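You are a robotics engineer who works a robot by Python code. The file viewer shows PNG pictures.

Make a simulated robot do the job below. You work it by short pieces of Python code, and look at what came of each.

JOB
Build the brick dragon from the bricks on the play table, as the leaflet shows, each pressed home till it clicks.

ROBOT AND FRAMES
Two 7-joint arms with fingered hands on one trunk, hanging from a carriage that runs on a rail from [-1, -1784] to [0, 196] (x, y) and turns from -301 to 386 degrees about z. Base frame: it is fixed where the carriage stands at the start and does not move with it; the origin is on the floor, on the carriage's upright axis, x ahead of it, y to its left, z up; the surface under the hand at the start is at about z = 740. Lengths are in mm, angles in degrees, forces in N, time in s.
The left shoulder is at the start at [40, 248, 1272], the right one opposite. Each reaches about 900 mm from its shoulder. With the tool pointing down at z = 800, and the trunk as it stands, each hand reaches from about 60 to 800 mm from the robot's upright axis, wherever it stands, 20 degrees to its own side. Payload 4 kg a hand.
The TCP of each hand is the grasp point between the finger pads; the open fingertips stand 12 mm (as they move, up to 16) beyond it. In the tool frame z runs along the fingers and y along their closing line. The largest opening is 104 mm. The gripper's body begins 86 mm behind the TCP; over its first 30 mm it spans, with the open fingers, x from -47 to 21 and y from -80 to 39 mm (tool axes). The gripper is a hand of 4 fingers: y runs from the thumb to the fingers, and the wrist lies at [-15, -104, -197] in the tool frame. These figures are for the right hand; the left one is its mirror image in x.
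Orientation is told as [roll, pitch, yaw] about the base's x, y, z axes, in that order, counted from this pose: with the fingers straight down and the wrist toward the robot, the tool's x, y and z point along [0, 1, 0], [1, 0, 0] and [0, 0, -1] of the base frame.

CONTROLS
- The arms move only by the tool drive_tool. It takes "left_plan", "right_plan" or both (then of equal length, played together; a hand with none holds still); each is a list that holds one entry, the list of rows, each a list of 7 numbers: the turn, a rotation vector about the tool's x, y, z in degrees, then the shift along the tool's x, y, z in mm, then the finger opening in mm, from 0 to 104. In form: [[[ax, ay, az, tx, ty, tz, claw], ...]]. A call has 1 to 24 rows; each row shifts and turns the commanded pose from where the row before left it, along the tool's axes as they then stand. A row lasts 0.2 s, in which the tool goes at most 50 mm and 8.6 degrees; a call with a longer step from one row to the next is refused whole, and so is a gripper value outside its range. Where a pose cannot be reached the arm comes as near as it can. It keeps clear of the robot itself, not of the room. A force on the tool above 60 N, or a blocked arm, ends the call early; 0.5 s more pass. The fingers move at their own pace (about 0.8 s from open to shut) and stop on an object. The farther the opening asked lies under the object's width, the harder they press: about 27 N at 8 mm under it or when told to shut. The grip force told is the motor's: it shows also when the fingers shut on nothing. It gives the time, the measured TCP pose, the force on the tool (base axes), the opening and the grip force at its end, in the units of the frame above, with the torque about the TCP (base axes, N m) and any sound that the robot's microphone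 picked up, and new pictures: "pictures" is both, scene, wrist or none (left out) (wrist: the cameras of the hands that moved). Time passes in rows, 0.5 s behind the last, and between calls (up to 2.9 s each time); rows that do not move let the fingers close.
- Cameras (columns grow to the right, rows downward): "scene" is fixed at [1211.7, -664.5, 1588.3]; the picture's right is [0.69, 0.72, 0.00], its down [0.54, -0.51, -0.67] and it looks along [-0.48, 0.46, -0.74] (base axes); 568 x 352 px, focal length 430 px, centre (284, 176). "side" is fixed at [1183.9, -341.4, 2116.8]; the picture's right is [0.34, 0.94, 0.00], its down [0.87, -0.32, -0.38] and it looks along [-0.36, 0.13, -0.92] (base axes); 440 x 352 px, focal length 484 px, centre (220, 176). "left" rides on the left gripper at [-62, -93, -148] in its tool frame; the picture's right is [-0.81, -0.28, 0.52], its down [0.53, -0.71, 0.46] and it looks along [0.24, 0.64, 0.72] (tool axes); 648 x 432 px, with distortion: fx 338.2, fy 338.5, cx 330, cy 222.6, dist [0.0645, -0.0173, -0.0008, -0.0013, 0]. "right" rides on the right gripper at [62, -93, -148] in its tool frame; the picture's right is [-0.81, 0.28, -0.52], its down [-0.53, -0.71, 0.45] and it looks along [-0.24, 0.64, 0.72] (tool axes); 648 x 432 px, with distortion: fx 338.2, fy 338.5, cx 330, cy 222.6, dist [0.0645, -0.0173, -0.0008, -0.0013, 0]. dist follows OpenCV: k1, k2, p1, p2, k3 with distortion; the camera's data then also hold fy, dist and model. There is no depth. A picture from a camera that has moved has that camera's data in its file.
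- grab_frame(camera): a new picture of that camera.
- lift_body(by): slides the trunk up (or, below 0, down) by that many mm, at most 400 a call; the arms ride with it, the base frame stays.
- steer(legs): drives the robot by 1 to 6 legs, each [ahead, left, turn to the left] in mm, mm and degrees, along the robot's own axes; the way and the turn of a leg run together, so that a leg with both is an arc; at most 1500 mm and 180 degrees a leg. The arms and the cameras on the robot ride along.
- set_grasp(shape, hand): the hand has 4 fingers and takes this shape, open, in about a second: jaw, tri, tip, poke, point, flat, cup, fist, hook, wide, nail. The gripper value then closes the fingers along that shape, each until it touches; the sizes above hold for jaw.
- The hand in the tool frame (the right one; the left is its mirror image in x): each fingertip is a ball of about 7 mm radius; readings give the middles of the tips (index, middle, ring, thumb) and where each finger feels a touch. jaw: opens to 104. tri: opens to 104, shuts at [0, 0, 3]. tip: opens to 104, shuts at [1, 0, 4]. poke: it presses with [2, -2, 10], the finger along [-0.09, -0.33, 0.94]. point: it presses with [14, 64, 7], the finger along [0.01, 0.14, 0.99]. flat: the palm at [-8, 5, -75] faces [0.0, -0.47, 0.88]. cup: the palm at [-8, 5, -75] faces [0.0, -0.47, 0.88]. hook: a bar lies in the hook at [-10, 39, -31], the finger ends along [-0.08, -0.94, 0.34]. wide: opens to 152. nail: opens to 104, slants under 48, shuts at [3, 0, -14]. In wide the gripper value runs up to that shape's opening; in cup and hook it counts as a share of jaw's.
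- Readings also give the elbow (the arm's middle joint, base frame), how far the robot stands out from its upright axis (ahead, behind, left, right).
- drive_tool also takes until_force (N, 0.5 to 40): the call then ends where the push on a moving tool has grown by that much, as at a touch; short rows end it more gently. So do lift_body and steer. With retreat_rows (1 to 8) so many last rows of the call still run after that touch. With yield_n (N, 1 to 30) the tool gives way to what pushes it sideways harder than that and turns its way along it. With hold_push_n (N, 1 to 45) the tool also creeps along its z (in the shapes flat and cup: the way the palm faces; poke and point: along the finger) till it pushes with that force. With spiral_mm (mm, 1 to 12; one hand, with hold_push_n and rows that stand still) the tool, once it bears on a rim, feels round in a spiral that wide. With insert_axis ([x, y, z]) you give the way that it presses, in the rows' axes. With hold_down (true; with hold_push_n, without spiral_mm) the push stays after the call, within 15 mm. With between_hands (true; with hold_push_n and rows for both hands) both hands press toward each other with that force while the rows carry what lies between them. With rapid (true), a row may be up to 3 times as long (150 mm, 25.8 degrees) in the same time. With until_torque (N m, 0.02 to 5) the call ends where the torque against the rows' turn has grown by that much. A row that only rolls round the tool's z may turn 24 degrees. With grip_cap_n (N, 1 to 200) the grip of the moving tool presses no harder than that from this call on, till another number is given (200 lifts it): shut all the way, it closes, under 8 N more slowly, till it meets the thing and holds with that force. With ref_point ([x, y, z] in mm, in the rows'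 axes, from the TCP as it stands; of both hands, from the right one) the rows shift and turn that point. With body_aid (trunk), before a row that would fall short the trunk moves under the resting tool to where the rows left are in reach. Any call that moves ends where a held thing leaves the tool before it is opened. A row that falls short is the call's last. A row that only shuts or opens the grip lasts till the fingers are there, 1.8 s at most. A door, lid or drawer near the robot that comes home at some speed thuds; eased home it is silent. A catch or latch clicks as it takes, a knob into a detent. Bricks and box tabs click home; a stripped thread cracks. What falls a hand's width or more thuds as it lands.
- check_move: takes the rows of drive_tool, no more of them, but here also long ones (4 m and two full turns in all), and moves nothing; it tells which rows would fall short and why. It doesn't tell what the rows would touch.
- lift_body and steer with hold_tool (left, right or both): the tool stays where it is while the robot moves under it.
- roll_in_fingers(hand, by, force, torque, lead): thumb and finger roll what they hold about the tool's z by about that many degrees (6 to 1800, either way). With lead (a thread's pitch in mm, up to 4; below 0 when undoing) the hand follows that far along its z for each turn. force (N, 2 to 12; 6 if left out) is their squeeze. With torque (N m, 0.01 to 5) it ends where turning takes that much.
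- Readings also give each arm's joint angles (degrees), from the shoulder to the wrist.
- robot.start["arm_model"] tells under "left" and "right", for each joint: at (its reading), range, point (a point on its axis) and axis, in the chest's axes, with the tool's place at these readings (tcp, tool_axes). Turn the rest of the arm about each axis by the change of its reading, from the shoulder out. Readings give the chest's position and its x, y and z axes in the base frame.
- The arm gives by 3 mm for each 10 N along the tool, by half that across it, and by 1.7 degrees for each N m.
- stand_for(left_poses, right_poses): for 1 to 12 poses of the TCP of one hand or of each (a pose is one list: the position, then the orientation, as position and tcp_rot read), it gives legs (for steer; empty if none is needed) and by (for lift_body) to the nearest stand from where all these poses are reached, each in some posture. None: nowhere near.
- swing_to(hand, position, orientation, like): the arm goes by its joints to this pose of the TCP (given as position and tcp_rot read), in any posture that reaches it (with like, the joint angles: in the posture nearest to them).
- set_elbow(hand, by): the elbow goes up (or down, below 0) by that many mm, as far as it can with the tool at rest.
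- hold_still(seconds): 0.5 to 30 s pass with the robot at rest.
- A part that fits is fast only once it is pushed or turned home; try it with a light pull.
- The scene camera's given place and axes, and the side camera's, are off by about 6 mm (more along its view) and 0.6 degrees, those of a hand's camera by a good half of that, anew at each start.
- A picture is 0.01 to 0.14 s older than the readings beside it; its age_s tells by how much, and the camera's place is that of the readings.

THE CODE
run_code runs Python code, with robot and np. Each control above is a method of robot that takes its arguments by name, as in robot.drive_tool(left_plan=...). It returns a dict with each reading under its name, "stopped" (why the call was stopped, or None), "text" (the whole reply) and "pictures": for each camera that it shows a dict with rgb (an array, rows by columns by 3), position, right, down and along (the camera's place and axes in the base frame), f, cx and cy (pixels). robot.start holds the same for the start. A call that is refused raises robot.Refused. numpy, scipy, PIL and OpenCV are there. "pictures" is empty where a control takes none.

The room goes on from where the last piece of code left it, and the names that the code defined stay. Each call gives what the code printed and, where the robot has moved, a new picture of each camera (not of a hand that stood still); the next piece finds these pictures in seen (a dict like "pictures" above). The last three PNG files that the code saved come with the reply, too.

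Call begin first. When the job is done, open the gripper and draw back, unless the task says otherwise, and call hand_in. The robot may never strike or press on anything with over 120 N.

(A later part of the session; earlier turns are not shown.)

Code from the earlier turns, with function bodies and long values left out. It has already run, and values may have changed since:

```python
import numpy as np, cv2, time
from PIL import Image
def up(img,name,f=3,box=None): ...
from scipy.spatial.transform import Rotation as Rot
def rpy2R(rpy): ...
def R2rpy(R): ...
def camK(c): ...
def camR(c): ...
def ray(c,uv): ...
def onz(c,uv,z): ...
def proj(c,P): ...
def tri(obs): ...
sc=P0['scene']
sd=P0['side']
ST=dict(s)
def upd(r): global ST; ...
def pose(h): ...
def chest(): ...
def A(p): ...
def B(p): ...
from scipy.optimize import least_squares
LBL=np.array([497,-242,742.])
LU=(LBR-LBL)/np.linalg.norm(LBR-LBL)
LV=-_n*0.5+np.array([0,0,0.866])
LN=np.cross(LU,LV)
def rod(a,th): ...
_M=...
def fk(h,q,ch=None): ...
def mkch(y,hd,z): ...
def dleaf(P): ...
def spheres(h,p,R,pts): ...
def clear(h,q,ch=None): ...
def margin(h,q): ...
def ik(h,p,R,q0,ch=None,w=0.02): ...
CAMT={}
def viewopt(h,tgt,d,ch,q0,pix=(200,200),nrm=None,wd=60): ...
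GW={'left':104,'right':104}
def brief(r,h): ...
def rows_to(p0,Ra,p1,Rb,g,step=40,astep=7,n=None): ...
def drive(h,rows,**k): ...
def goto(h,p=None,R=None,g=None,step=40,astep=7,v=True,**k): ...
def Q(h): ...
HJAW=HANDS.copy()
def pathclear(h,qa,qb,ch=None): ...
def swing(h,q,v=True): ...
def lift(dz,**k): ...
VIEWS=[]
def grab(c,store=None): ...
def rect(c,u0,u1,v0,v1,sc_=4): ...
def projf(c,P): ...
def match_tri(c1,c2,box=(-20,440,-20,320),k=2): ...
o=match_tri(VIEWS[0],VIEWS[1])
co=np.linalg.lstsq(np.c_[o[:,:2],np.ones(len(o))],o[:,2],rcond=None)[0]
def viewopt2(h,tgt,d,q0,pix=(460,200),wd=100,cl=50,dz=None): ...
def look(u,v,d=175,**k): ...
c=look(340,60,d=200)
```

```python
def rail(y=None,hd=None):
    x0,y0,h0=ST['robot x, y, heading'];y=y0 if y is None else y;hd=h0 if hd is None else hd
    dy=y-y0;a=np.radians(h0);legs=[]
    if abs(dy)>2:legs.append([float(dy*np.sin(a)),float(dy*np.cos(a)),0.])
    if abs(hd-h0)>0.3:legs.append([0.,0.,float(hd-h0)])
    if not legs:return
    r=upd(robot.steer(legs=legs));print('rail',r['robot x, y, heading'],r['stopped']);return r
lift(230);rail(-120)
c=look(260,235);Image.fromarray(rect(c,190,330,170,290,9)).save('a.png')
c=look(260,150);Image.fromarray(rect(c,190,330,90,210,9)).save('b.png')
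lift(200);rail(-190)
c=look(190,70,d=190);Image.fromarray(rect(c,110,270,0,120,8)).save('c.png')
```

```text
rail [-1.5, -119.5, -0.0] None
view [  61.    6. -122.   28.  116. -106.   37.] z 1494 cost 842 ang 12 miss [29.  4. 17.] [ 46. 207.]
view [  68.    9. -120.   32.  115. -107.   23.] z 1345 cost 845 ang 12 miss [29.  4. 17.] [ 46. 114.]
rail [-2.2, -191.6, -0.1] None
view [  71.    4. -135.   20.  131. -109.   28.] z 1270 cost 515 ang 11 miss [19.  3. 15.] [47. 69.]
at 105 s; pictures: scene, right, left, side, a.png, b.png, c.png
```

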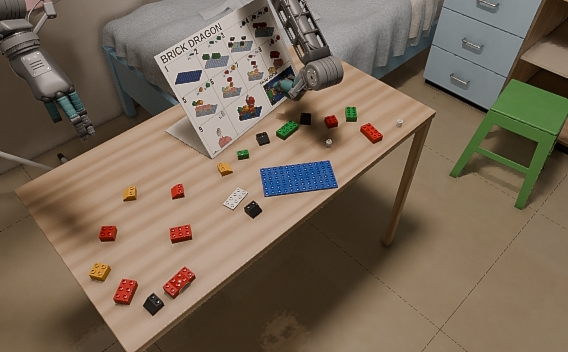

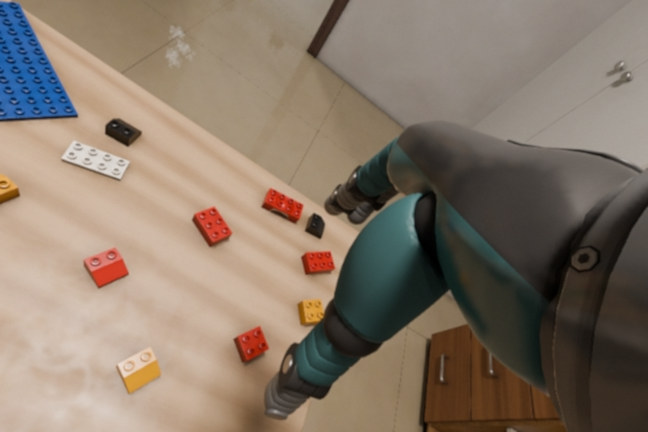

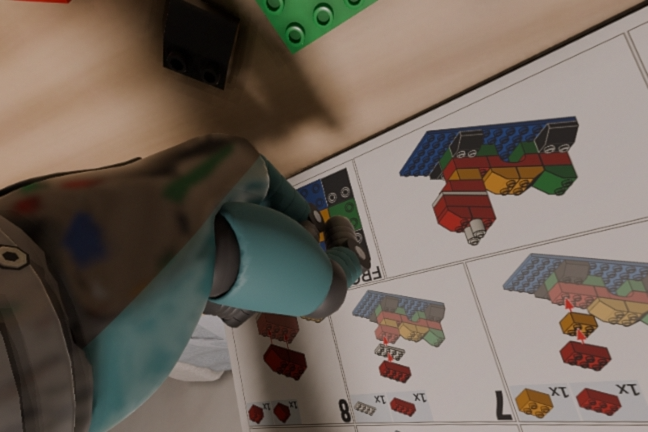

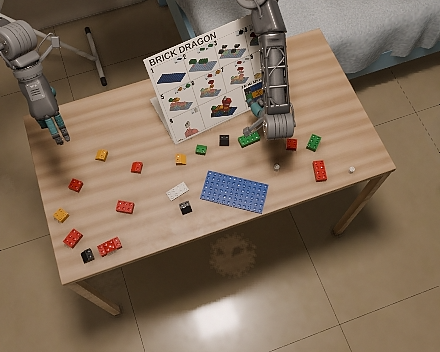

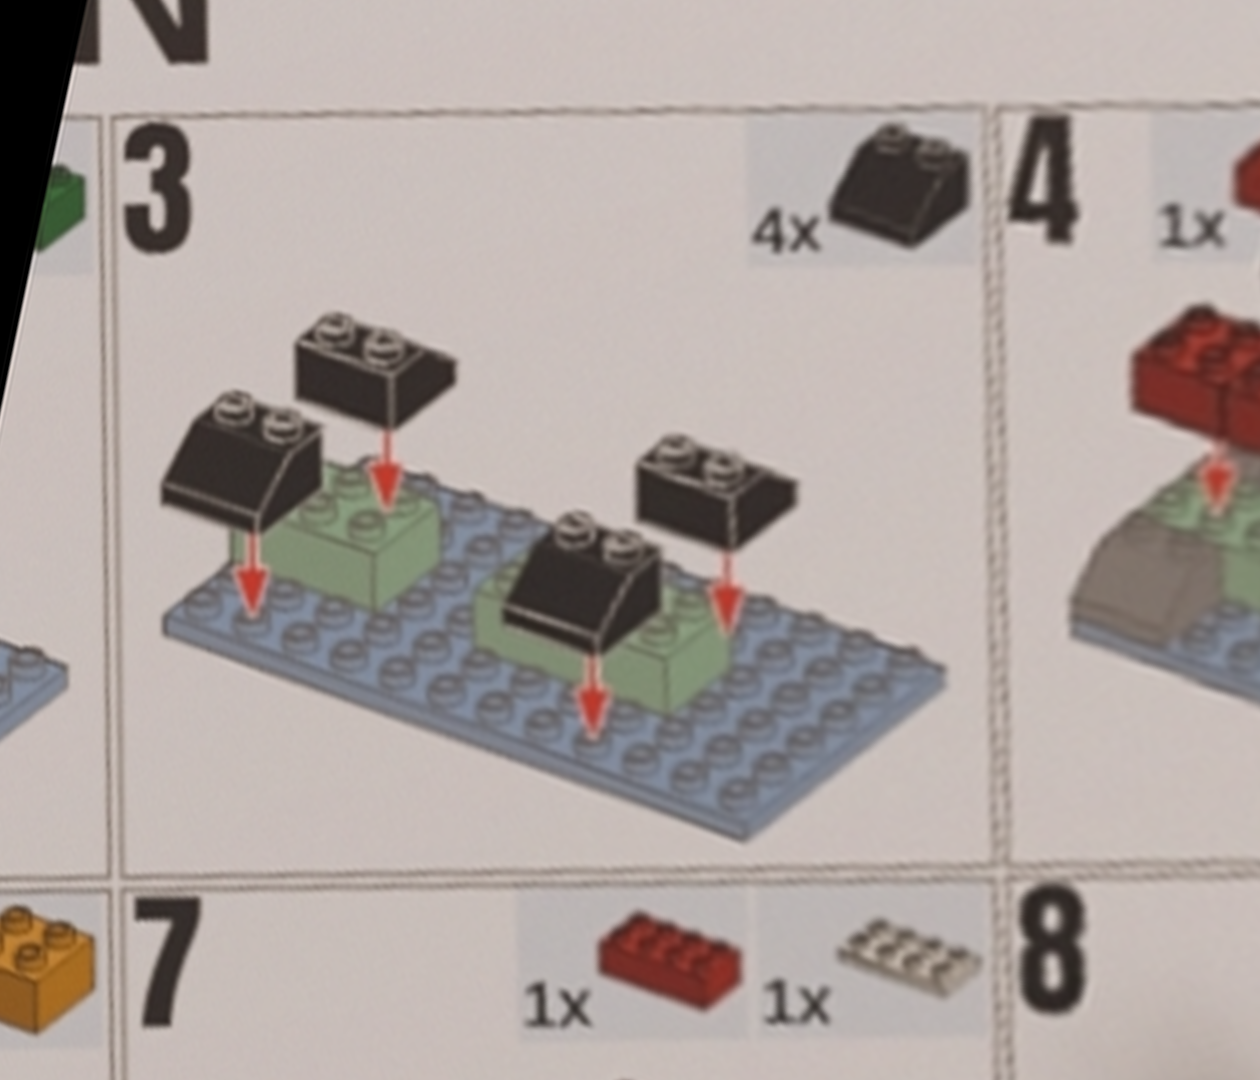

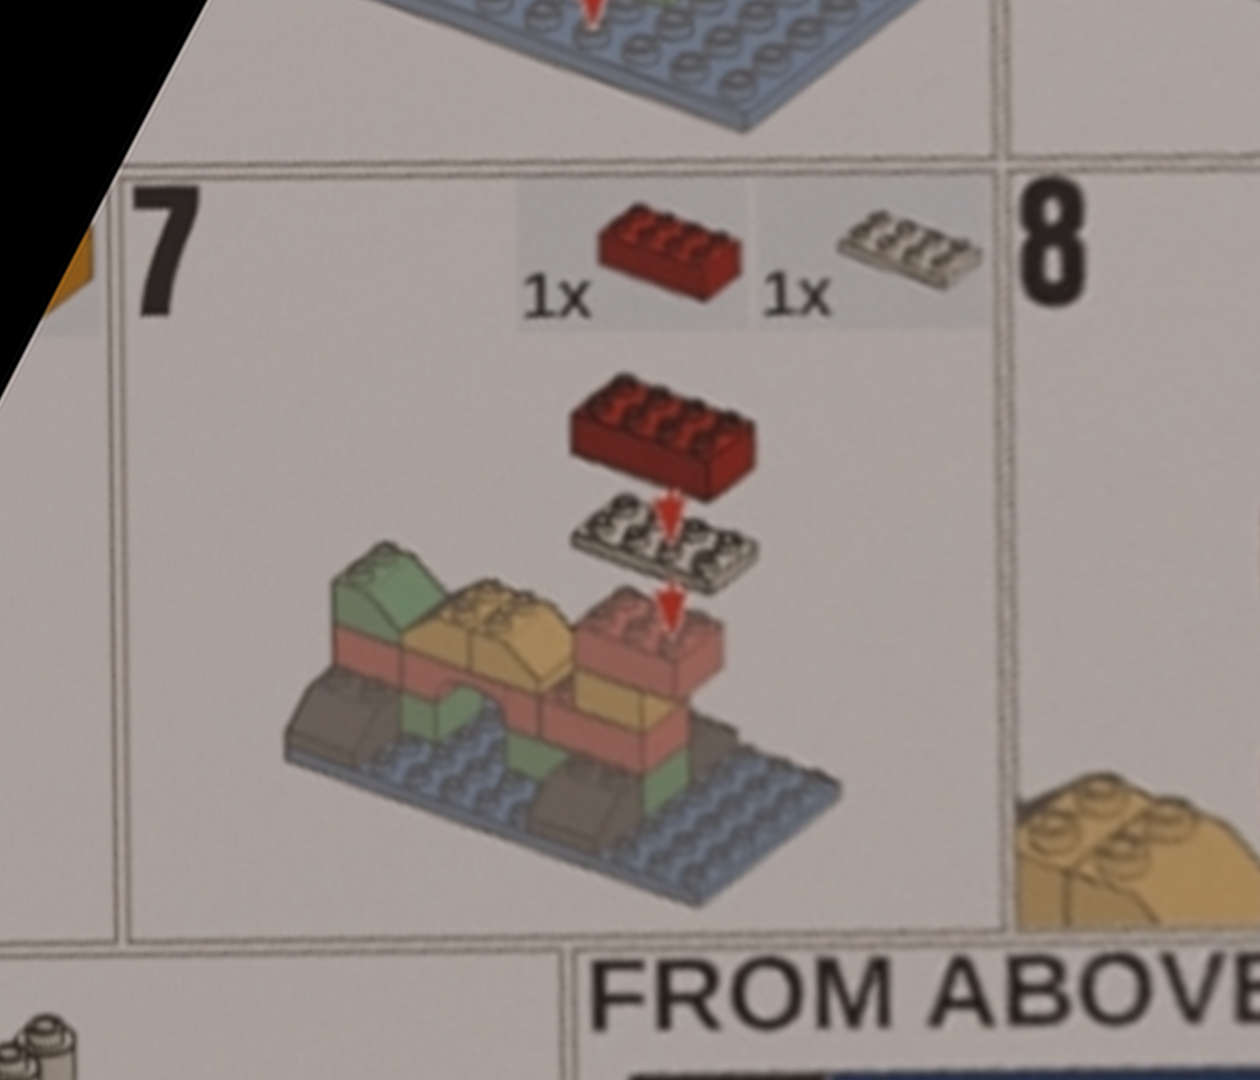

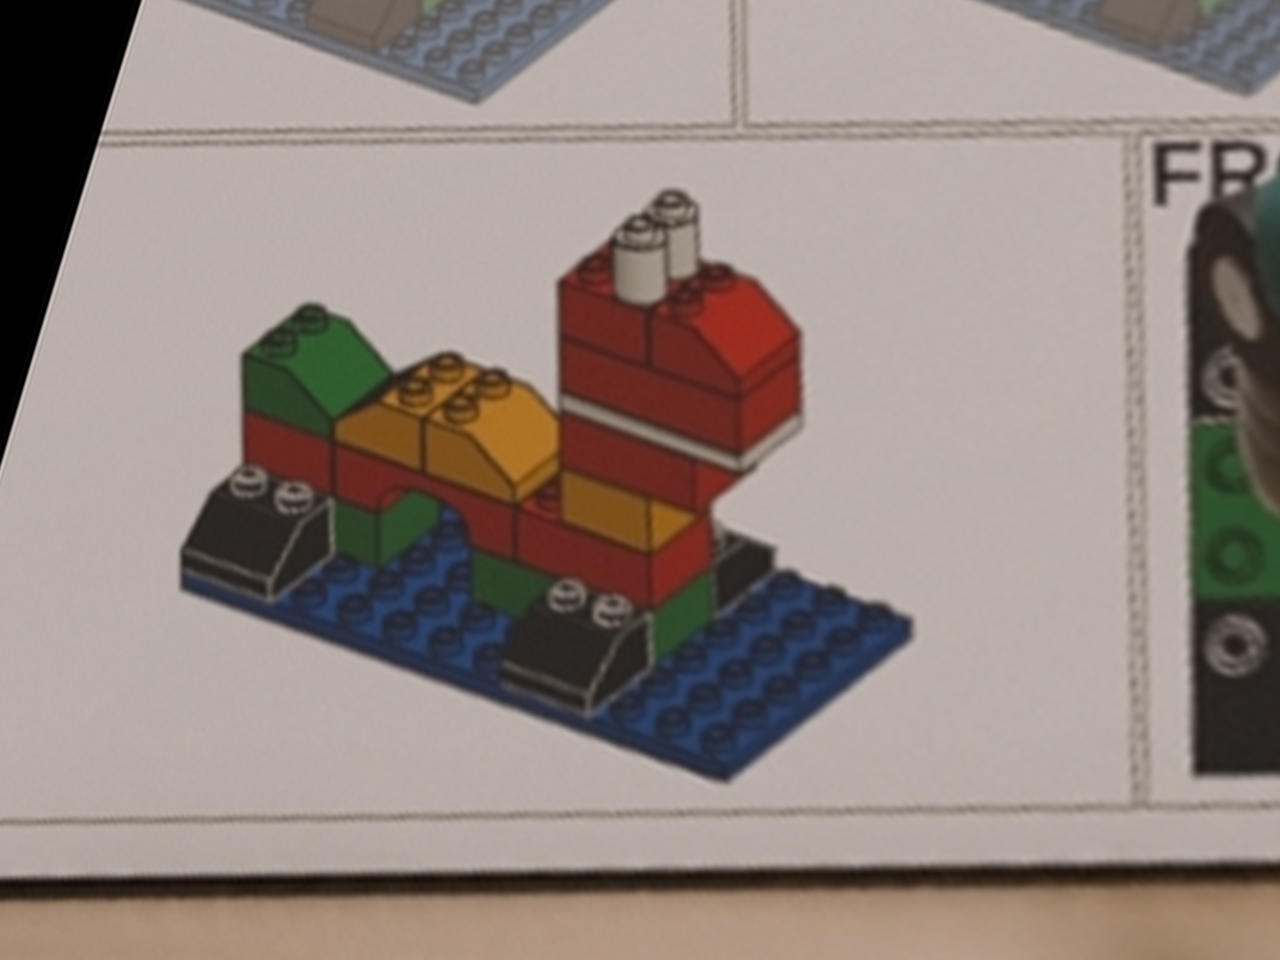

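```python
lift(230);rail(-330)
c=look(110,225,d=200);Image.fromarray(rect(c,0,220,160,300,6)).save('a.png')
c=look(110,140,d=200);Image.fromarray(rect(c,0,220,80,210,6)).save('b.png')
lift(200);rail(-390)
c=look(50,70,d=190);Image.fromarray(rect(c,-10,150,-10,120,7)).save('c.png')
lift(250)
```

```text
rail [0.8, -324.7, -0.4] None
view [  64.   10. -130.   24.  127. -107.   29.] z 1460 cost 219 ang 6 miss [15.  2.  8.] [ 48. 197.]
view [  76.   14. -133.   32.  131. -108.   13.] z 1283 cost 231 ang 7 miss [14.  2.  9.] [ 48. 102.]
rail [-0.5, -389.0, -0.3] None
view [  73.    8. -139.   19.  132. -109.   29.] z 1270 cost 587 ang 12 miss [18.  3. 16.] [47. 82.]
at 153 s; pictures: scene, right, left, side, a.png, b.png, c.png
```

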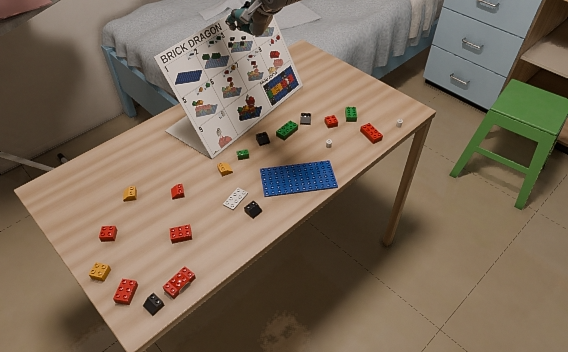

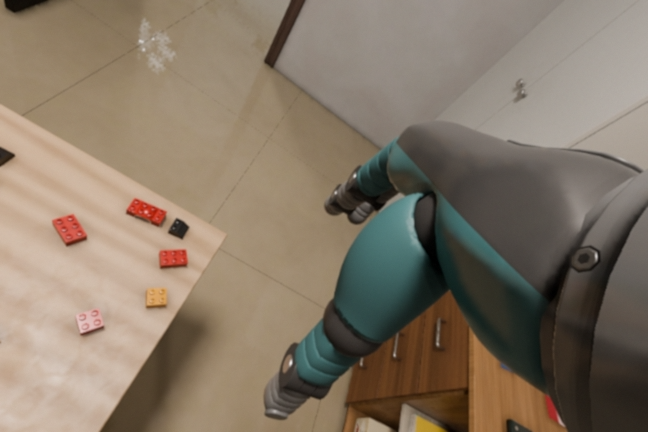

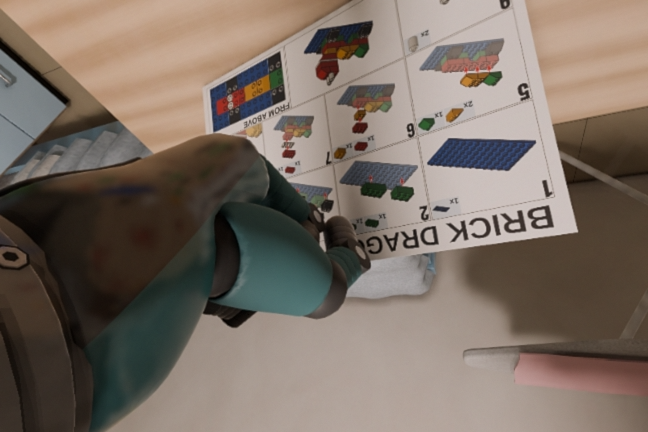

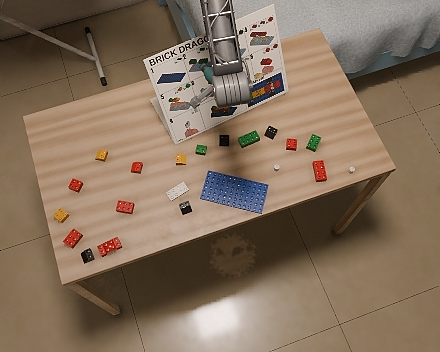

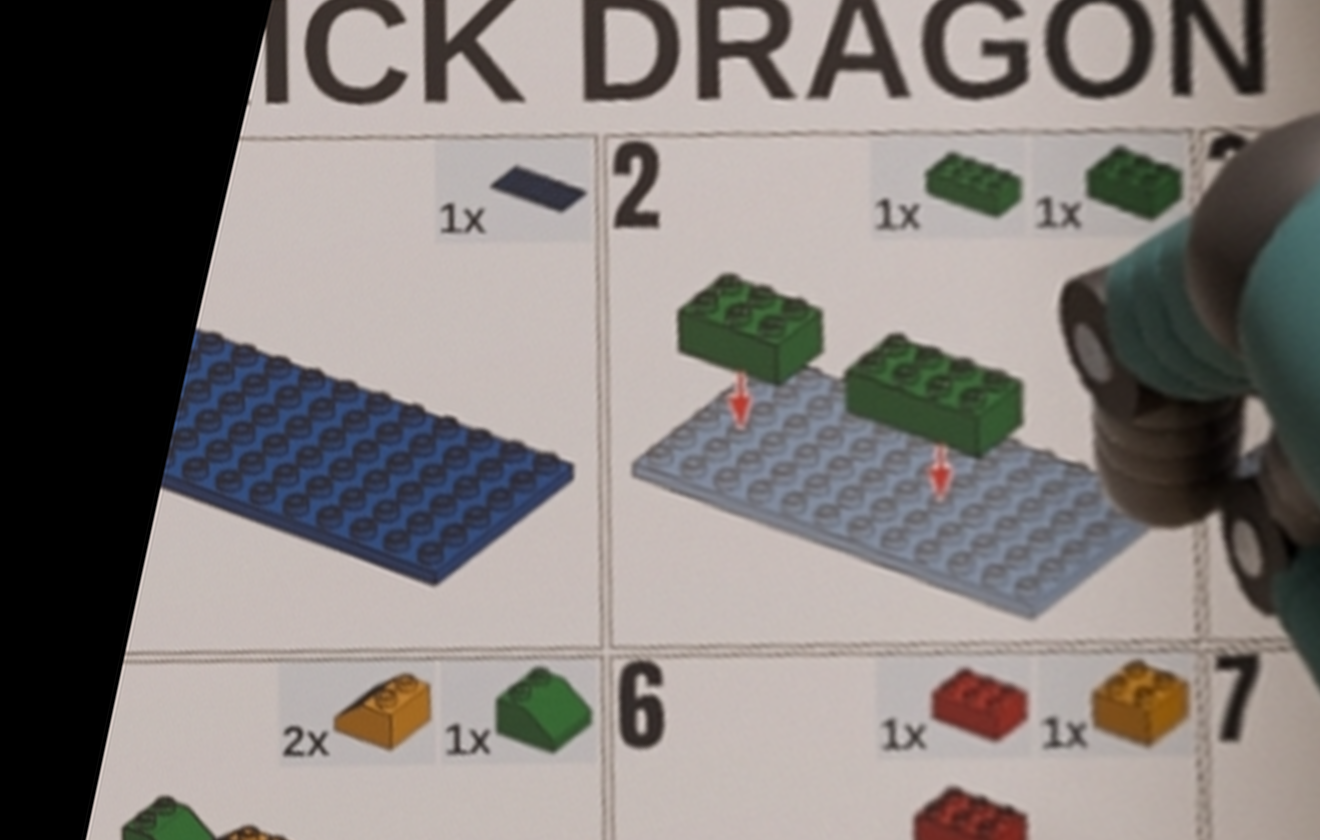

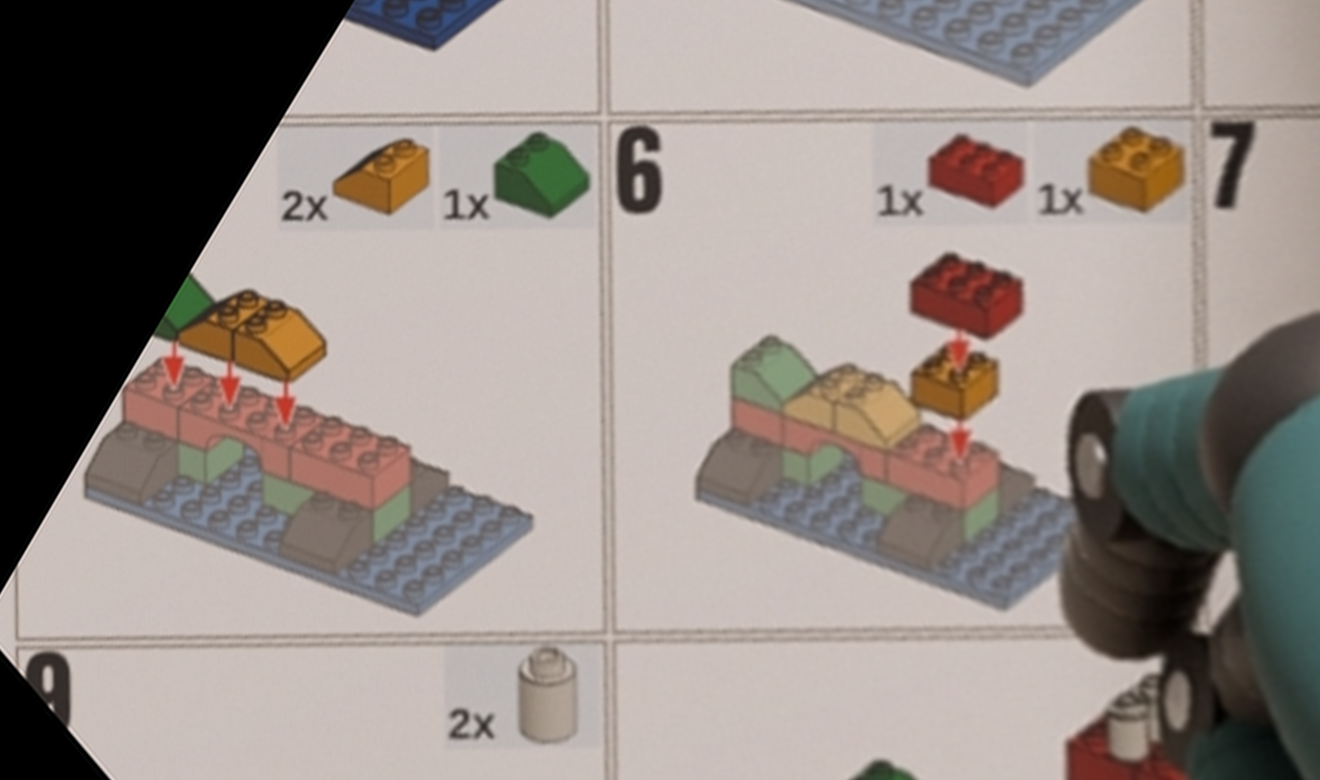

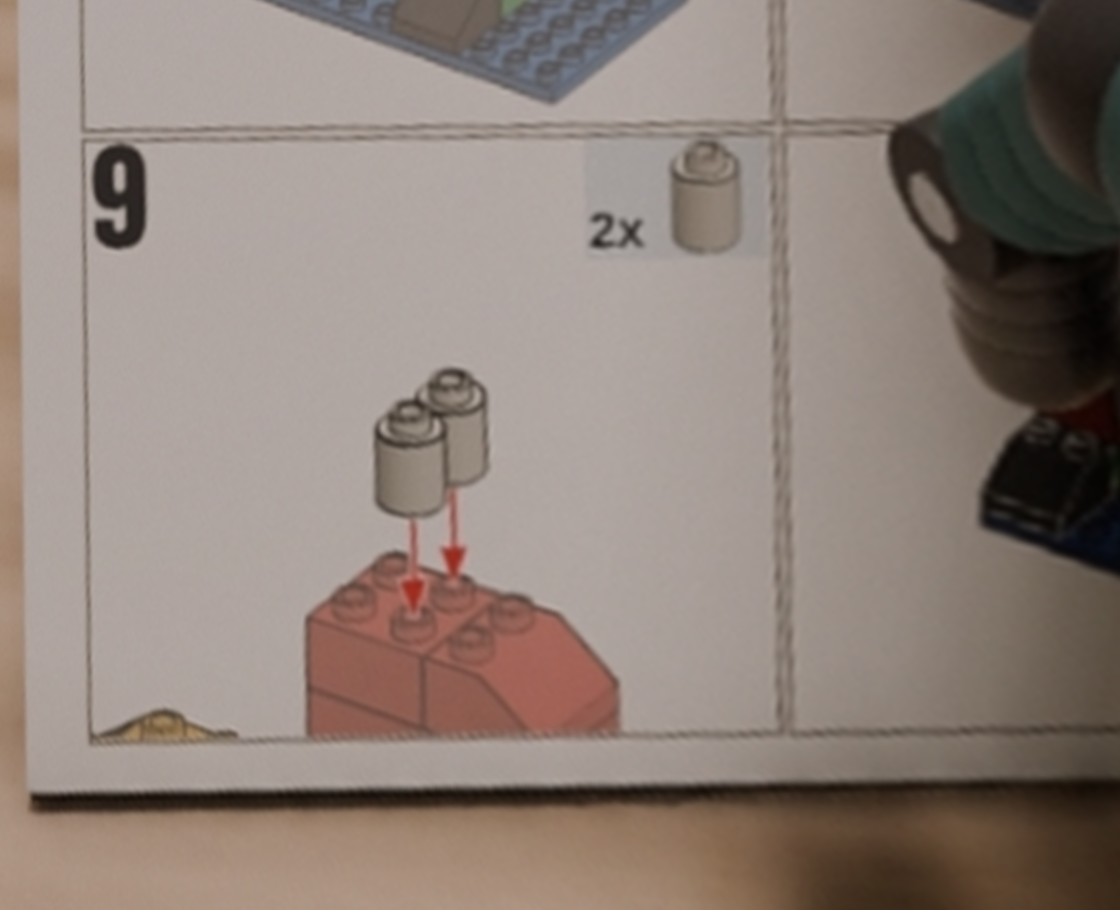

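```python
print('wall base',onz(sd,(0,41),0),onz(sd,(80,25),0),onz(sc,(0,172),0),onz(sc,(100,118),0))
c=seen['left']
for z in(750,850,950):print('board',z,onz(c,(466,355),z),onz(c,(640,345),z),onz(c,(640,395),z),onz(sc,(50,0),z),onz(sc,(0,33),z))
print('foot',onz(sd,(104,83),0),onz(sd,(88,29),0))
print(ST['text'])
up(VIEWS[0]['rgb'],'a.png',2)
```

```text
wall base [-776.06 -884.01    0.  ] [-734.17 -456.07    0.  ] [-826.78 -680.4     0.  ] [-861.19 -117.31    0.  ]
board 750 [-907.83 -105.81  750.  ] [-688.4  -596.13  750.  ] [-1292.69  -720.78   750.  ] [-717.46 -160.26  750.  ] [-590.48 -408.66  750.  ]
board 850 [-558.28 -127.7   850.  ] [-389.04 -505.87  850.  ] [-855.11 -602.    850.  ] [-487.33 -220.41  850.  ] [-375.5  -439.18  850.  ]
board 950 [-208.73 -149.58  950.  ] [ -89.68 -415.6   950.  ] [-417.53 -483.23  950.  ] [-257.21 -280.56  950.  ] [-160.52 -469.7   950.  ]
foot [-329.44 -427.81    0.  ] [-693.07 -421.71    0.  ]
clock: 152.8
left_position: [468.7, -127.1, 1112.7]
left_tcp_rot: [73.9, 63.9, 83.9]
left_wrist_force: [0.2, 0.2, -0.4]
left_moment: [0.0, -0.01, -0.02]
left_gripper_width: 0.4
left_gripper_force: 0.0
left_shape: fist
left_fingertips: [[-6.0, -5.8, -58.1], [10.3, -6.3, -56.6], [24.4, -8.7, -63.1], [-20.0, 17.9, -19.3]]
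left_joint angles: [72.4, 9.6, -130.6, 21.3, 123.7, -109.3, 30.5]
left_elbow: [343.2, -111.8, 1400.9]
right_position: [474.7, -727.8, 1297.0]
right_tcp_rot: [0.0, 0.0, -0.3]
right_wrist_force: [-0.5, -0.1, 0.4]
right_moment: [0.01, -0.01, -0.02]
right_gripper_width: 102.8
right_gripper_force: 0.1
right_shape: tri
right_fingertips: [[9.5, 53.9, 3.8], [-9.7, 59.7, 4.5], [-25.2, -6.8, -55.3], [-0.7, -58.6, 1.9]]
right_joint angles: [15.1, 74.4, -14.2, 128.9, 54.2, -72.8, 43.3]
right_elbow: [89.8, -949.7, 1434.4]
trunk travel left (down, up): [-643.0, 120.0]
robot x, y, heading: [-0.5, -389.3, -0.3]
stands out: [712.0, 94.0, 352.0, 638.0]
chest position: [-0.8, -391.6, 1519.4]
chest axes: [[1.0, -0.0051, 0.0001], [0.0051, 1.0, -0.0001], [-0.0001, 0.0001, 1.0]]
at 153 s; pictures: a.png
```

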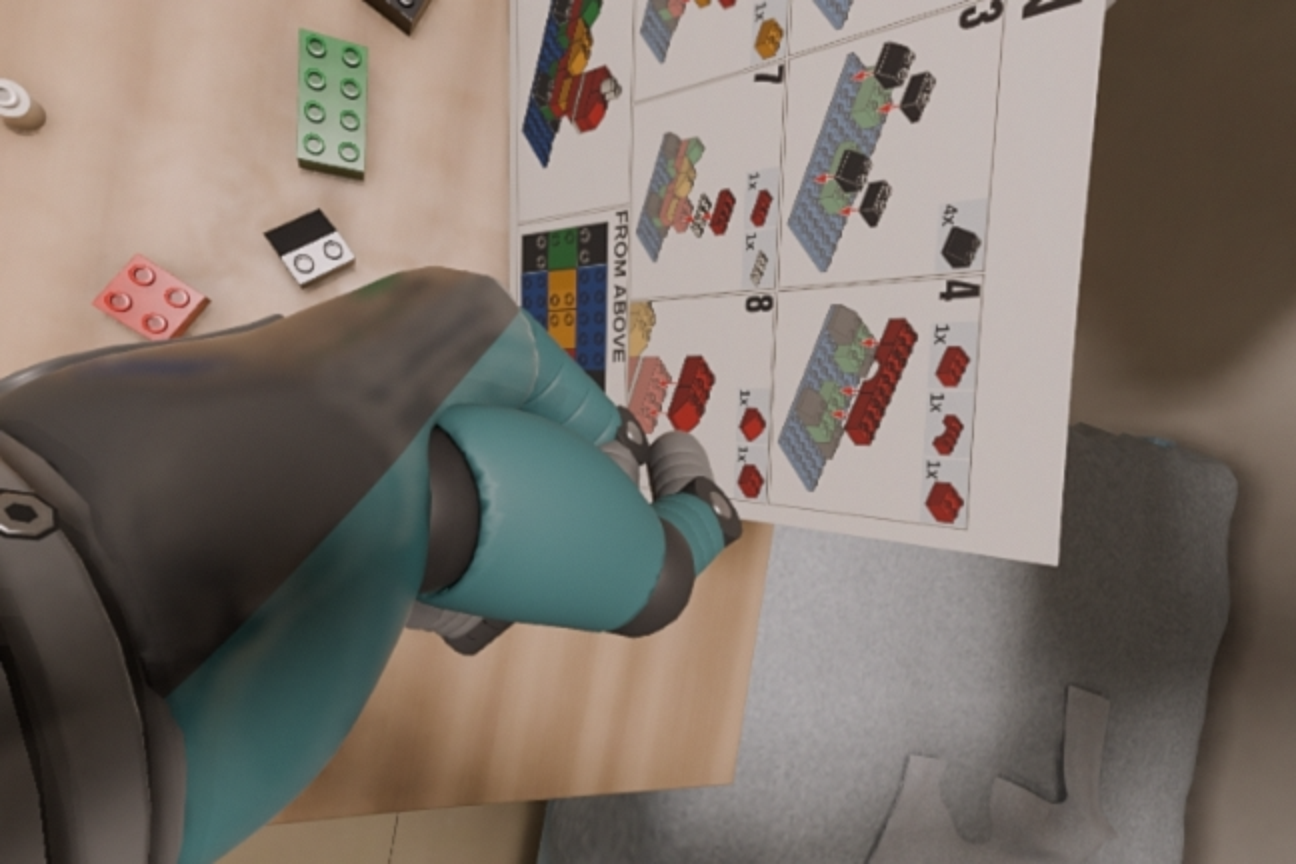

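```python
HANDS=HJAW
def Rz(yaw): return rpy2R([0,0,yaw])
def standopt(h,poses,hd,q0=None,y0=None,z0=None,wy=0.0,wz=0.0,fix=False):
    """one stand (y,z) for a list of (p,R); returns y,z,[q],cost"""
    rg=_M[h]['rg'];n=len(poses);sg=1 if h=='left' else -1
    yc=np.mean([p[1] for p,_ in poses])
    def f(x):
        ch=mkch(x[0],hd,x[1]);out=[]
        for i,(p,R) in enumerate(poses):
            q=x[2+7*i:9+7*i];a,B,pts,_=fk(h,q,ch);S=spheres(h,a,B,pts)[8:]
            m=np.minimum(q-rg[:,0],rg[:,1]-q)
            out+= [3*(a-p),600*Rot.from_matrix(B@R.T).as_rotvec(),1.0*np.minimum(dleaf(S[:,:3])-S[:,3]-60,0),1.0*np.minimum(m-25,0),[0.15*(q[3]-70),0.08*(q[1]-35),0.05*(q[2]+20),0.03*q[4],0.05*(q[5]+60)]]
            if i: out.append(0.1*(q-x[2:9]))
        out.append([3*max(x[0]-190,0),3*min(x[1]-1290,0),3*max(x[1]-1600,0),wy*(x[0]-(y0 or 0)),wz*(x[1]-(z0 or 0))])
        return np.concatenate(out)
    best=None
    for qq in ([q0] if q0 is not None else [[35,30,-20,70,20,-60,j7] for j7 in(-110,0,110)]):
        x0=np.r_[min(yc-sg*100,190) if y0 is None else y0,1380 if z0 is None else z0,np.tile(qq,n)]
        o=least_squares(f,x0,max_nfev=40,x_scale=np.r_[5,5,np.ones(7*n)])
        if best is None or o.cost<best.cost:best=o
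    x=best.x;return x[0],x[1],x[2:].reshape(n,7),best.cost
t0=time.time()
for p,yaw in[((700,-125,770),-34.5),((700,-125,770),145.5),((700,-125,770),55.5),((700,-125,770),-124.5),((550,-100,755),0),((550,-100,755),-90),((550,-100,755),90),((550,-100,755),180),((757,-589,755),0),((757,-589,755),-90),((757,-589,755),90),((757,-589,755),180),((772,237,755),0),((464,-470,755),0)]:
    y,z,qs,c=standopt('left',[(np.array(p,float),Rz(yaw))],-50)
    print(p,yaw,round(y),round(z),qs[0].round(),round(c),np.round(clear('left',qs[0],mkch(y,-50,z))))
print(time.time()-t0)
```

```text
(700, -125, 770) -34.5 93 1290 [ 21.  31. -21.  71.  18. -49.  30.] 0 [81. 45.]
(700, -125, 770) 145.5 -504 1290 [ 14.  63. -31.  27.  70. -91. 148.] 28 [124.  45.]
(700, -125, 770) 55.5 -261 1390 [ -3.  41. -10.  68.   6. -74. 112.] 1 [95. 45.]
(700, -125, 770) -124.5 -145 1290 [  17.   42.    4.   48.   75.  -88. -110.] 10 [86. 45.]
(550, -100, 755) 0 -70 1461 [ 28.  48. -91.  74.   3. -54. 132.] 430 [ 9. 31.]
(550, -100, 755) -90 190 1298 [ 19.  24. -22.  72.  50. -51. -37.] 2 [53. 30.]
(550, -100, 755) 90 -356 1453 [-19.  40. -11.  68.  18. -76. 145.] 1 [42. 30.]
(550, -100, 755) 180 -178 1361 [   2.   48.  -20.   65.   78.  -90. -143.] 5 [ 2. 30.]
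(757, -589, 755) 0 -501 1301 [ 17.  40. -24.  68.  10. -56.  68.] 0 [60. 30.]
(757, -589, 755) -90 -592 1290 [ 19.  40.   9.  43.  73. -69. -86.] 12 [128.  30.]
(757, -589, 755) 90 -819 1290 [  6.  49.  -2.  56.  19. -90. 121.] 4 [272.  30.]
(757, -589, 755) 180 -725 1281 [  48.   49.  -62.   13.   94.  -93. -173.] 5086 [320.  33.]
(772, 237, 755) 0 190 1327 [ -1.  42.  -3.  70.  13. -46.  55.] 1 [233.  30.]
(464, -470, 755) 0 -482 1509 [-13.  29. -35.  72. -30. -49. 113.] 1 [65. 30.]
8.143704414367676
at 153 s; pictures: none, as the robot has not moved
```

```python
OTHER={'left':'right','right':'left'}
ZFREE=860  # lowest hand point allowed in transit
def lowest(h,q,ch):
    p,R,pts,_=fk(h,q,ch);S=spheres(h,p,R,pts);return (dleaf(S[:,:3])-S[:,3]).min(),(S[:,2]-S[:,3]).min()
def transit(h,y,hd,z,q,cl=55,v=True):
    c0,C0=chest();_,y0,h0=ST['robot x, y, heading'];qa=Q(h);qo=Q(OTHER[h]);best=None
    T=np.linspace(0,1,12)
    def ok(zz,order):
        L=[]
        if order==0: L+=[(qa,mkch(y0+(y-y0)*t,h0,zz)) for t in T]+[(qa,mkch(y,h0+(hd-h0)*t,zz)) for t in T]+[(qa+(q-qa)*t,mkch(y,hd,zz)) for t in T]
        else: L+=[(qa+(q-qa)*t,mkch(y0,h0,zz)) for t in T]+[(q,mkch(y0+(y-y0)*t,h0,zz)) for t in T]+[(q,mkch(y,h0+(hd-h0)*t,zz)) for t in T]
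        for qq,ch in L:
            a,b=lowest(h,qq,ch)
            if a<cl or b<ZFREE:return False
            a,b=lowest(OTHER[h],qo,ch)
            if a<cl or b<ZFREE:return False
        return True
    for zz in list(np.arange(c0[2],1635,25))+[1635]:
        for order in(0,1):
            if ok(zz,order):best=(zz,order);break
        if best:break
    assert best,'no transit'
    zz,order=best
    for t in T: assert lowest(h,q,mkch(y,hd,zz+(z-zz)*t))[0]>20,'descent'
    if zz-c0[2]>3: assert not lift(zz-c0[2])['stopped']
    if order==1 and np.abs(q-qa).max()>0.7: assert not swing(h,q,v=False)['stopped']
    r=rail(y,hd); assert not (r and r['stopped'])
    if order==0 and np.abs(q-qa).max()>0.7: assert not swing(h,q,v=False)['stopped']
    dz=z-chest()[0][2]
    if abs(dz)>3: assert not lift(dz)['stopped']
    if v:brief(ST,h);print('  q',Q(h),'want',q.round(),'chest',ST['chest position'],np.round(clear(h,Q(h))))
y,z,qs,c=standopt('left',[(np.array([690,-60,830.]),Rz(-34.5))],-50);print(y,z,qs,c)
transit('left',y,-50,z+60,qs[0])
upd(robot.set_grasp(shape='tip',hand='left'));print(ST['left_fingertips'],ST['left_gripper_width'])
```

```text
190.0000494898825 1329.8536942024102 [[ 24.27  29.69 -24.09  71.11  16.56 -53.02  32.67]] 0.30933272822930824
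rail [2.4, 190.1, -52.1] None
[164.3] left p=[680.1, -87.3, 891.0] rot=[-0.1, 0.1, -36.9] F=[-0.1, 0.2, 0.7] M=[0.0, 0.0, 0.02] w=0.4 gf=0.1 stop=None left joints allow a turn about the tool's z of=[200.0, -70.0]
  q [ 24.   29.  -23.   70.9  16.2 -52.9  31.6] want [ 24.  30. -24.  71.  17. -53.  33.] chest [0.6, 188.9, 1392.6] [173. 167.]
[[-1.4, 55.4, 2.9], [8.8, -3.1, -48.1], [25.1, -7.9, -57.0], [-2.0, -56.5, 3.2]] 91.4
at 165 s; pictures: scene, right, left, side
```

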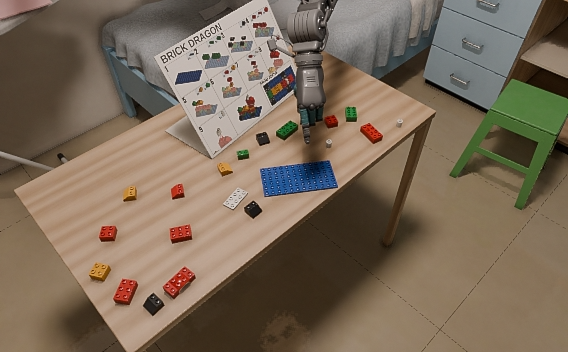

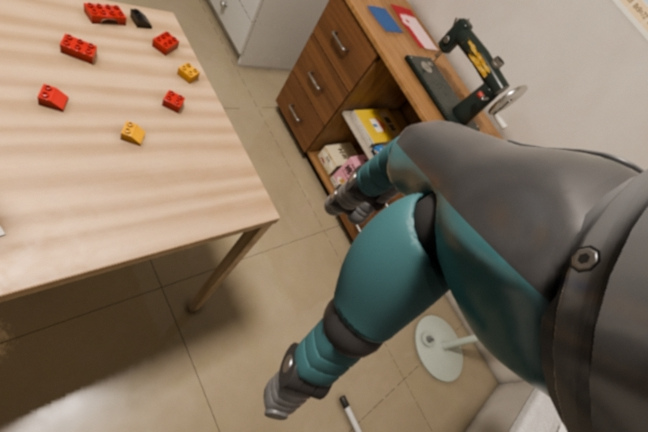

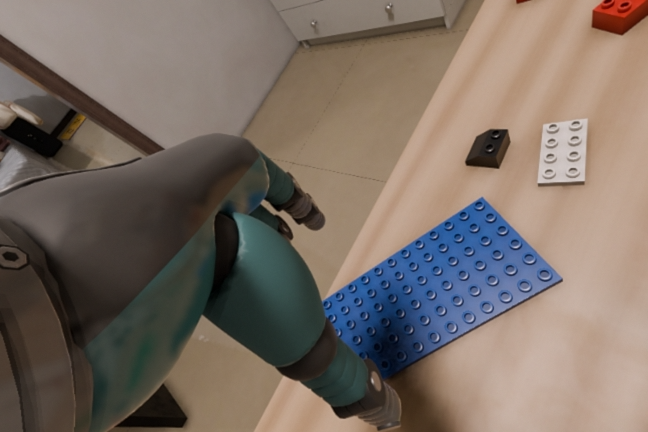

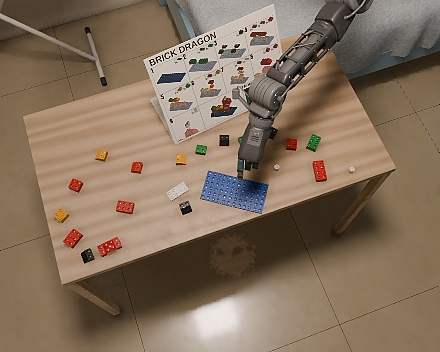

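```python
print('lamp base',onz(seen['right'],(440,348),20),'desk',onz(seen['right'],(345,0),750),onz(seen['right'],(500,135),750))
CAL=[]
def snap(h='left',store=None,cam=None):
    g=robot.grab_frame(camera=cam or h);pc=dict(g['pictures'][cam or h])
    if h+'_position' in g: upd(g)
    pc['tp'],pc['tR']=pose(h);pc['q']=Q(h);pc['tips']=np.array(ST[h+'_fingertips']);pc['w']=ST[h+'_gripper_width']
    if store is not None:store.append(pc)
    return pc
g=robot.grab_frame(camera='left');print(g.keys(),g['text'])
GW['left']=104
for p,rpy in[((680,-60,880),(0,0,-34.5)),((690,-30,830),(0,0,-34.5)),((700,-70,810),(0,0,-34.5)),((720,-60,830),(0,0,-70)),((660,-60,850),(0,0,0))]:
    goto('left',p,rpy);c=snap('left',CAL);print(c['tR'].T@(c['position']-c['tp']),Rot.from_matrix(c['tR'].T@camR(c)).as_rotvec(degrees=True),Q('left'),ST['chest position'],np.round(clear('left',Q('left'))))
up(CAL[2]['rgb'],'a.png',4,(320,130,648,432))
```

```text
lamp base [ -449.6  -1714.18    20.  ] desk [ 1027.71 -1435.41   750.  ] [  322.26 -1992.67   750.  ]
dict_keys(['stopped', 'text', 'taken', 'pictures']) taken
[167.9] left p=[680.6, -60.2, 882.3] rot=[-0.1, 0.0, -34.4] F=[-0.6, -1.2, -0.4] M=[0.01, 0.0, 0.01] w=91.6 gf=0.0 stop=None left joints allow a turn about the tool's z of=[80.0, -90.0]
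[ -62.03  -91.99 -148.69] [ -33.54  -48.28 -142.52] [ 19.8  30.9 -21.1  74.   15.2 -52.8  34.4] [0.7, 188.8, 1392.5] [176. 158.]
[168.8] left p=[688.4, -30.3, 829.3] rot=[0.4, -0.1, -34.6] F=[-0.2, 0.1, -0.9] M=[-0.02, 0.01, 0.01] w=91.6 gf=0.0 stop=None left joints allow a turn about the tool's z of=[70.0, -80.0]
[ -61.37  -93.01 -146.89] [ -33.49  -48.27 -142.53] [ 17.7  30.4 -21.1  66.7  15.  -44.1  33. ] [0.5, 189.0, 1392.5] [168. 104.]
[169.7] left p=[700.0, -70.1, 809.3] rot=[-0.1, -0.1, -34.6] F=[0.4, -0.6, 0.1] M=[-0.02, -0.04, 0.02] w=91.6 gf=0.1 stop=None left joints allow a turn about the tool's z of=[40.0, -60.0]
[ -61.58  -92.16 -147.35] [ -33.59  -48.   -142.63] [ 26.9  24.1 -23.4  51.1  14.1 -38.6  30.2] [0.6, 189.0, 1392.5] [151.  84.]
[171.4] left p=[722.0, -59.3, 829.1] rot=[-0.2, 0.0, -69.9] F=[0.2, 0.4, 0.3] M=[-0.01, -0.02, 0.05] w=91.6 gf=0.0 stop=None left joints allow a turn about the tool's z of=[10.0, -100.0]
[ -62.76  -94.12 -148.88] [ -33.39  -48.08 -142.54] [ 35.2  29.8 -27.6  38.7  67.5 -38.3 -41.8] [0.6, 188.9, 1392.5] [196. 105.]
[174.0] left p=[659.4, -60.6, 850.7] rot=[-0.1, -0.1, 0.2] F=[0.3, -0.1, 0.3] M=[0.02, 0.03, 0.0] w=91.6 gf=0.0 stop=None left joints allow a turn about the tool's z of=[120.0, -50.0]
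[ -61.43  -93.46 -147.76] [ -33.23  -48.22 -142.5 ] [ 21.6  18.6 -19.6  67.8 -11.  -68.8  70.9] [0.7, 188.9, 1389.9] [112. 125.]
at 174 s; pictures: scene, left, side, a.png
```

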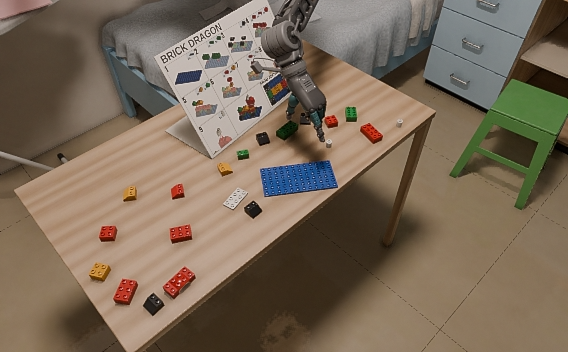

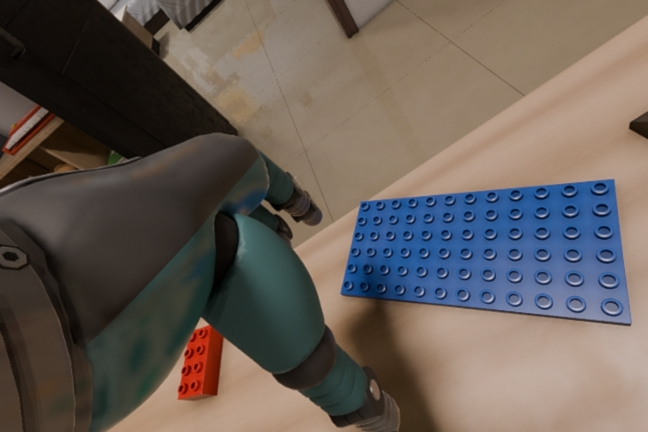

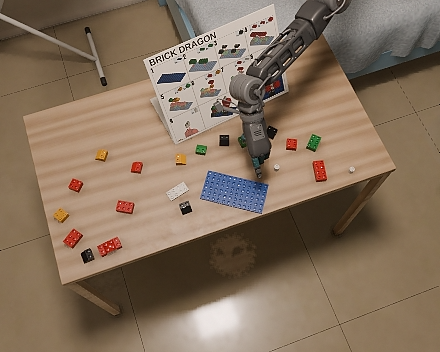

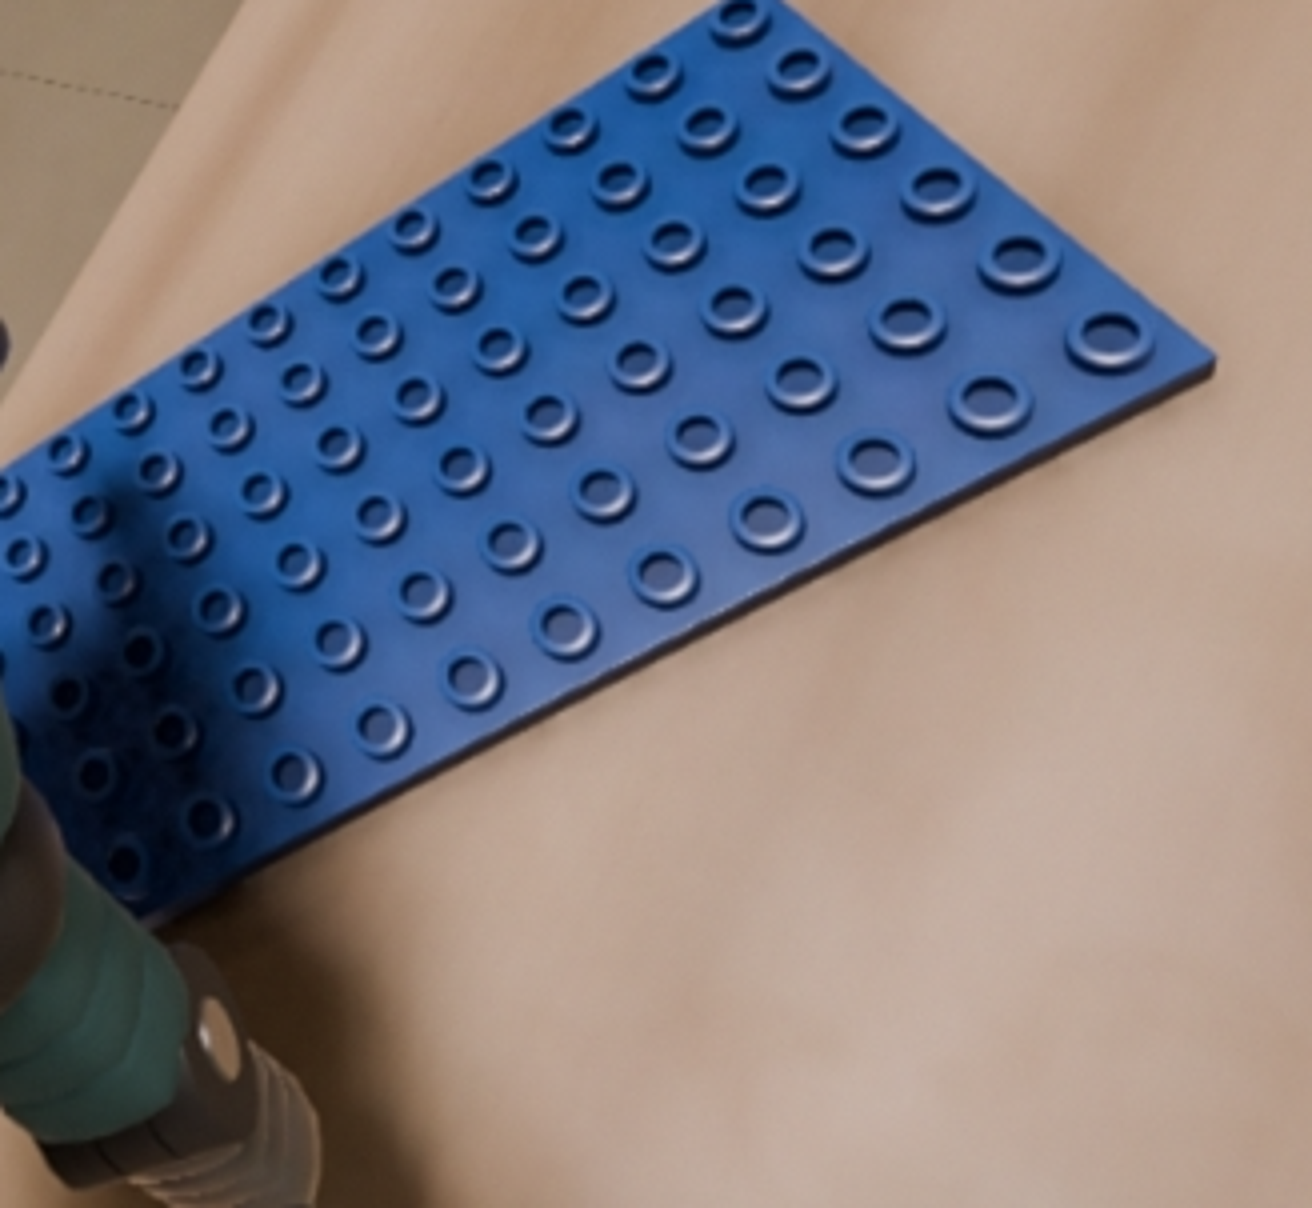

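```python
for p,rpy in[((670,-90,820),(0,0,20)),((680,-90,790),(0,0,-10)),((700,-100,785),(0,0,-34.5)),((720,-90,830),(20,10,-34.5)),((670,-60,830),(-20,0,-34.5)),((680,-90,820),(0,20,-34.5)),((700,-70,830),(0,-15,-34.5)),((670,-40,850),(0,0,-34.5))]:
    q,e=ik('left',np.array(p,float),rpy2R(rpy),Q('left'))
    if e>1 or clear('left',q)[0]<50: print('skip',p,rpy,e,clear('left',q));continue
    goto('left',p,rpy);c=snap('left',CAL);print('   ',Q('left'),ST['chest position'],np.round(clear('left',Q('left'))))
def sheet(ims,name,cols=3,f=1):
    ims=list(ims)
    while len(ims)%cols:ims.append(np.zeros_like(ims[0]))
    a=np.vstack([np.hstack(ims[i:i+cols]) for i in range(0,len(ims),cols)]);up(a,name,f)
sheet([c['rgb'][:,200:] for c in CAL],'a.png',4)
```

```text
[177.1] left p=[670.1, -90.7, 819.7] rot=[0.2, -0.1, 20.2] F=[-0.6, -0.8, 0.6] M=[-0.02, -0.01, 0.03] w=91.6 gf=0.0 stop=None left joints allow a turn about the tool's z of=[110.0, -10.0]
    [ 37.5   7.8 -19.   37.1 -20.9 -68.8  90.9] [0.6, 189.1, 1389.9] [115.  96.]
[178.7] left p=[680.4, -90.3, 788.5] rot=[0.2, -0.2, -10.4] F=[0.5, -0.7, -0.3] M=[0.01, 0.0, -0.01] w=91.6 gf=0.1 stop=None left joints allow a turn about the tool's z of=[50.0, -20.0]
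    [ 31.1  14.  -21.8  42.3 -11.4 -48.2  64.7] [0.8, 188.8, 1389.9] [111.  64.]
[179.9] left p=[700.5, -98.3, 786.5] rot=[-0.1, 0.4, -34.6] F=[-0.8, -0.2, 0.6] M=[-0.01, 0.01, 0.04] w=91.6 gf=0.0 stop=None left joints allow a turn about the tool's z of=[10.0, -30.0]
    [ 35.1  17.9 -24.7  34.7  12.8 -31.9  28.3] [0.9, 188.9, 1389.9] [140.  62.]
[181.5] left p=[717.7, -92.4, 830.8] rot=[19.9, 9.7, -34.0] F=[-0.3, -0.5, 0.3] M=[-0.02, -0.03, 0.01] w=91.6 gf=0.2 stop=None left joints allow a turn about the tool's z of=[20.0, 0.0]
    [ 49.2  12.  -31.7  20.3   1.7 -47.7  26.9] [0.7, 188.7, 1389.9] [175.  97.]
[183.3] left p=[670.7, -59.0, 828.8] rot=[-20.2, 0.1, -34.8] F=[0.0, -0.5, 0.3] M=[0.03, 0.0, 0.0] w=91.6 gf=0.0 stop=None left joints allow a turn about the tool's z of=[10.0, -100.0]
    [ 16.5  29.9 -15.9  62.7  43.1 -34.6  17.6] [0.7, 188.8, 1389.8] [166.  97.]
[185.2] left p=[678.9, -88.8, 820.1] rot=[0.1, 20.0, -34.7] F=[-0.6, -0.1, 0.8] M=[0.02, -0.02, 0.0] w=91.6 gf=0.1 stop=None left joints allow a turn about the tool's z of=[10.0, -20.0]
    [ 46.4  16.9 -27.8  25.1  28.7 -52.1  15.5] [0.7, 188.7, 1389.8] [176.  72.]
[187.0] left p=[702.6, -68.8, 831.5] rot=[-0.2, -14.8, -34.4] F=[-0.5, 0.1, -0.5] M=[-0.01, 0.0, -0.01] w=91.6 gf=0.1 stop=None left joints allow a turn about the tool's z of=[30.0, -90.0]
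    [ 17.4  26.8 -22.5  63.6  -6.8 -30.4  50.5] [0.8, 188.9, 1390.2] [141. 104.]
[188.1] left p=[667.2, -38.7, 851.3] rot=[0.3, -0.4, -34.1] F=[0.4, 0.4, -0.4] M=[-0.01, 0.0, -0.03] w=91.6 gf=0.1 stop=None left joints allow a turn about the tool's z of=[90.0, -90.0]
    [ 16.6  33.7 -25.1  75.   14.  -48.9  40.4] [0.6, 188.9, 1390.1] [173. 126.]
at 188 s; pictures: scene, left, side, a.png
```

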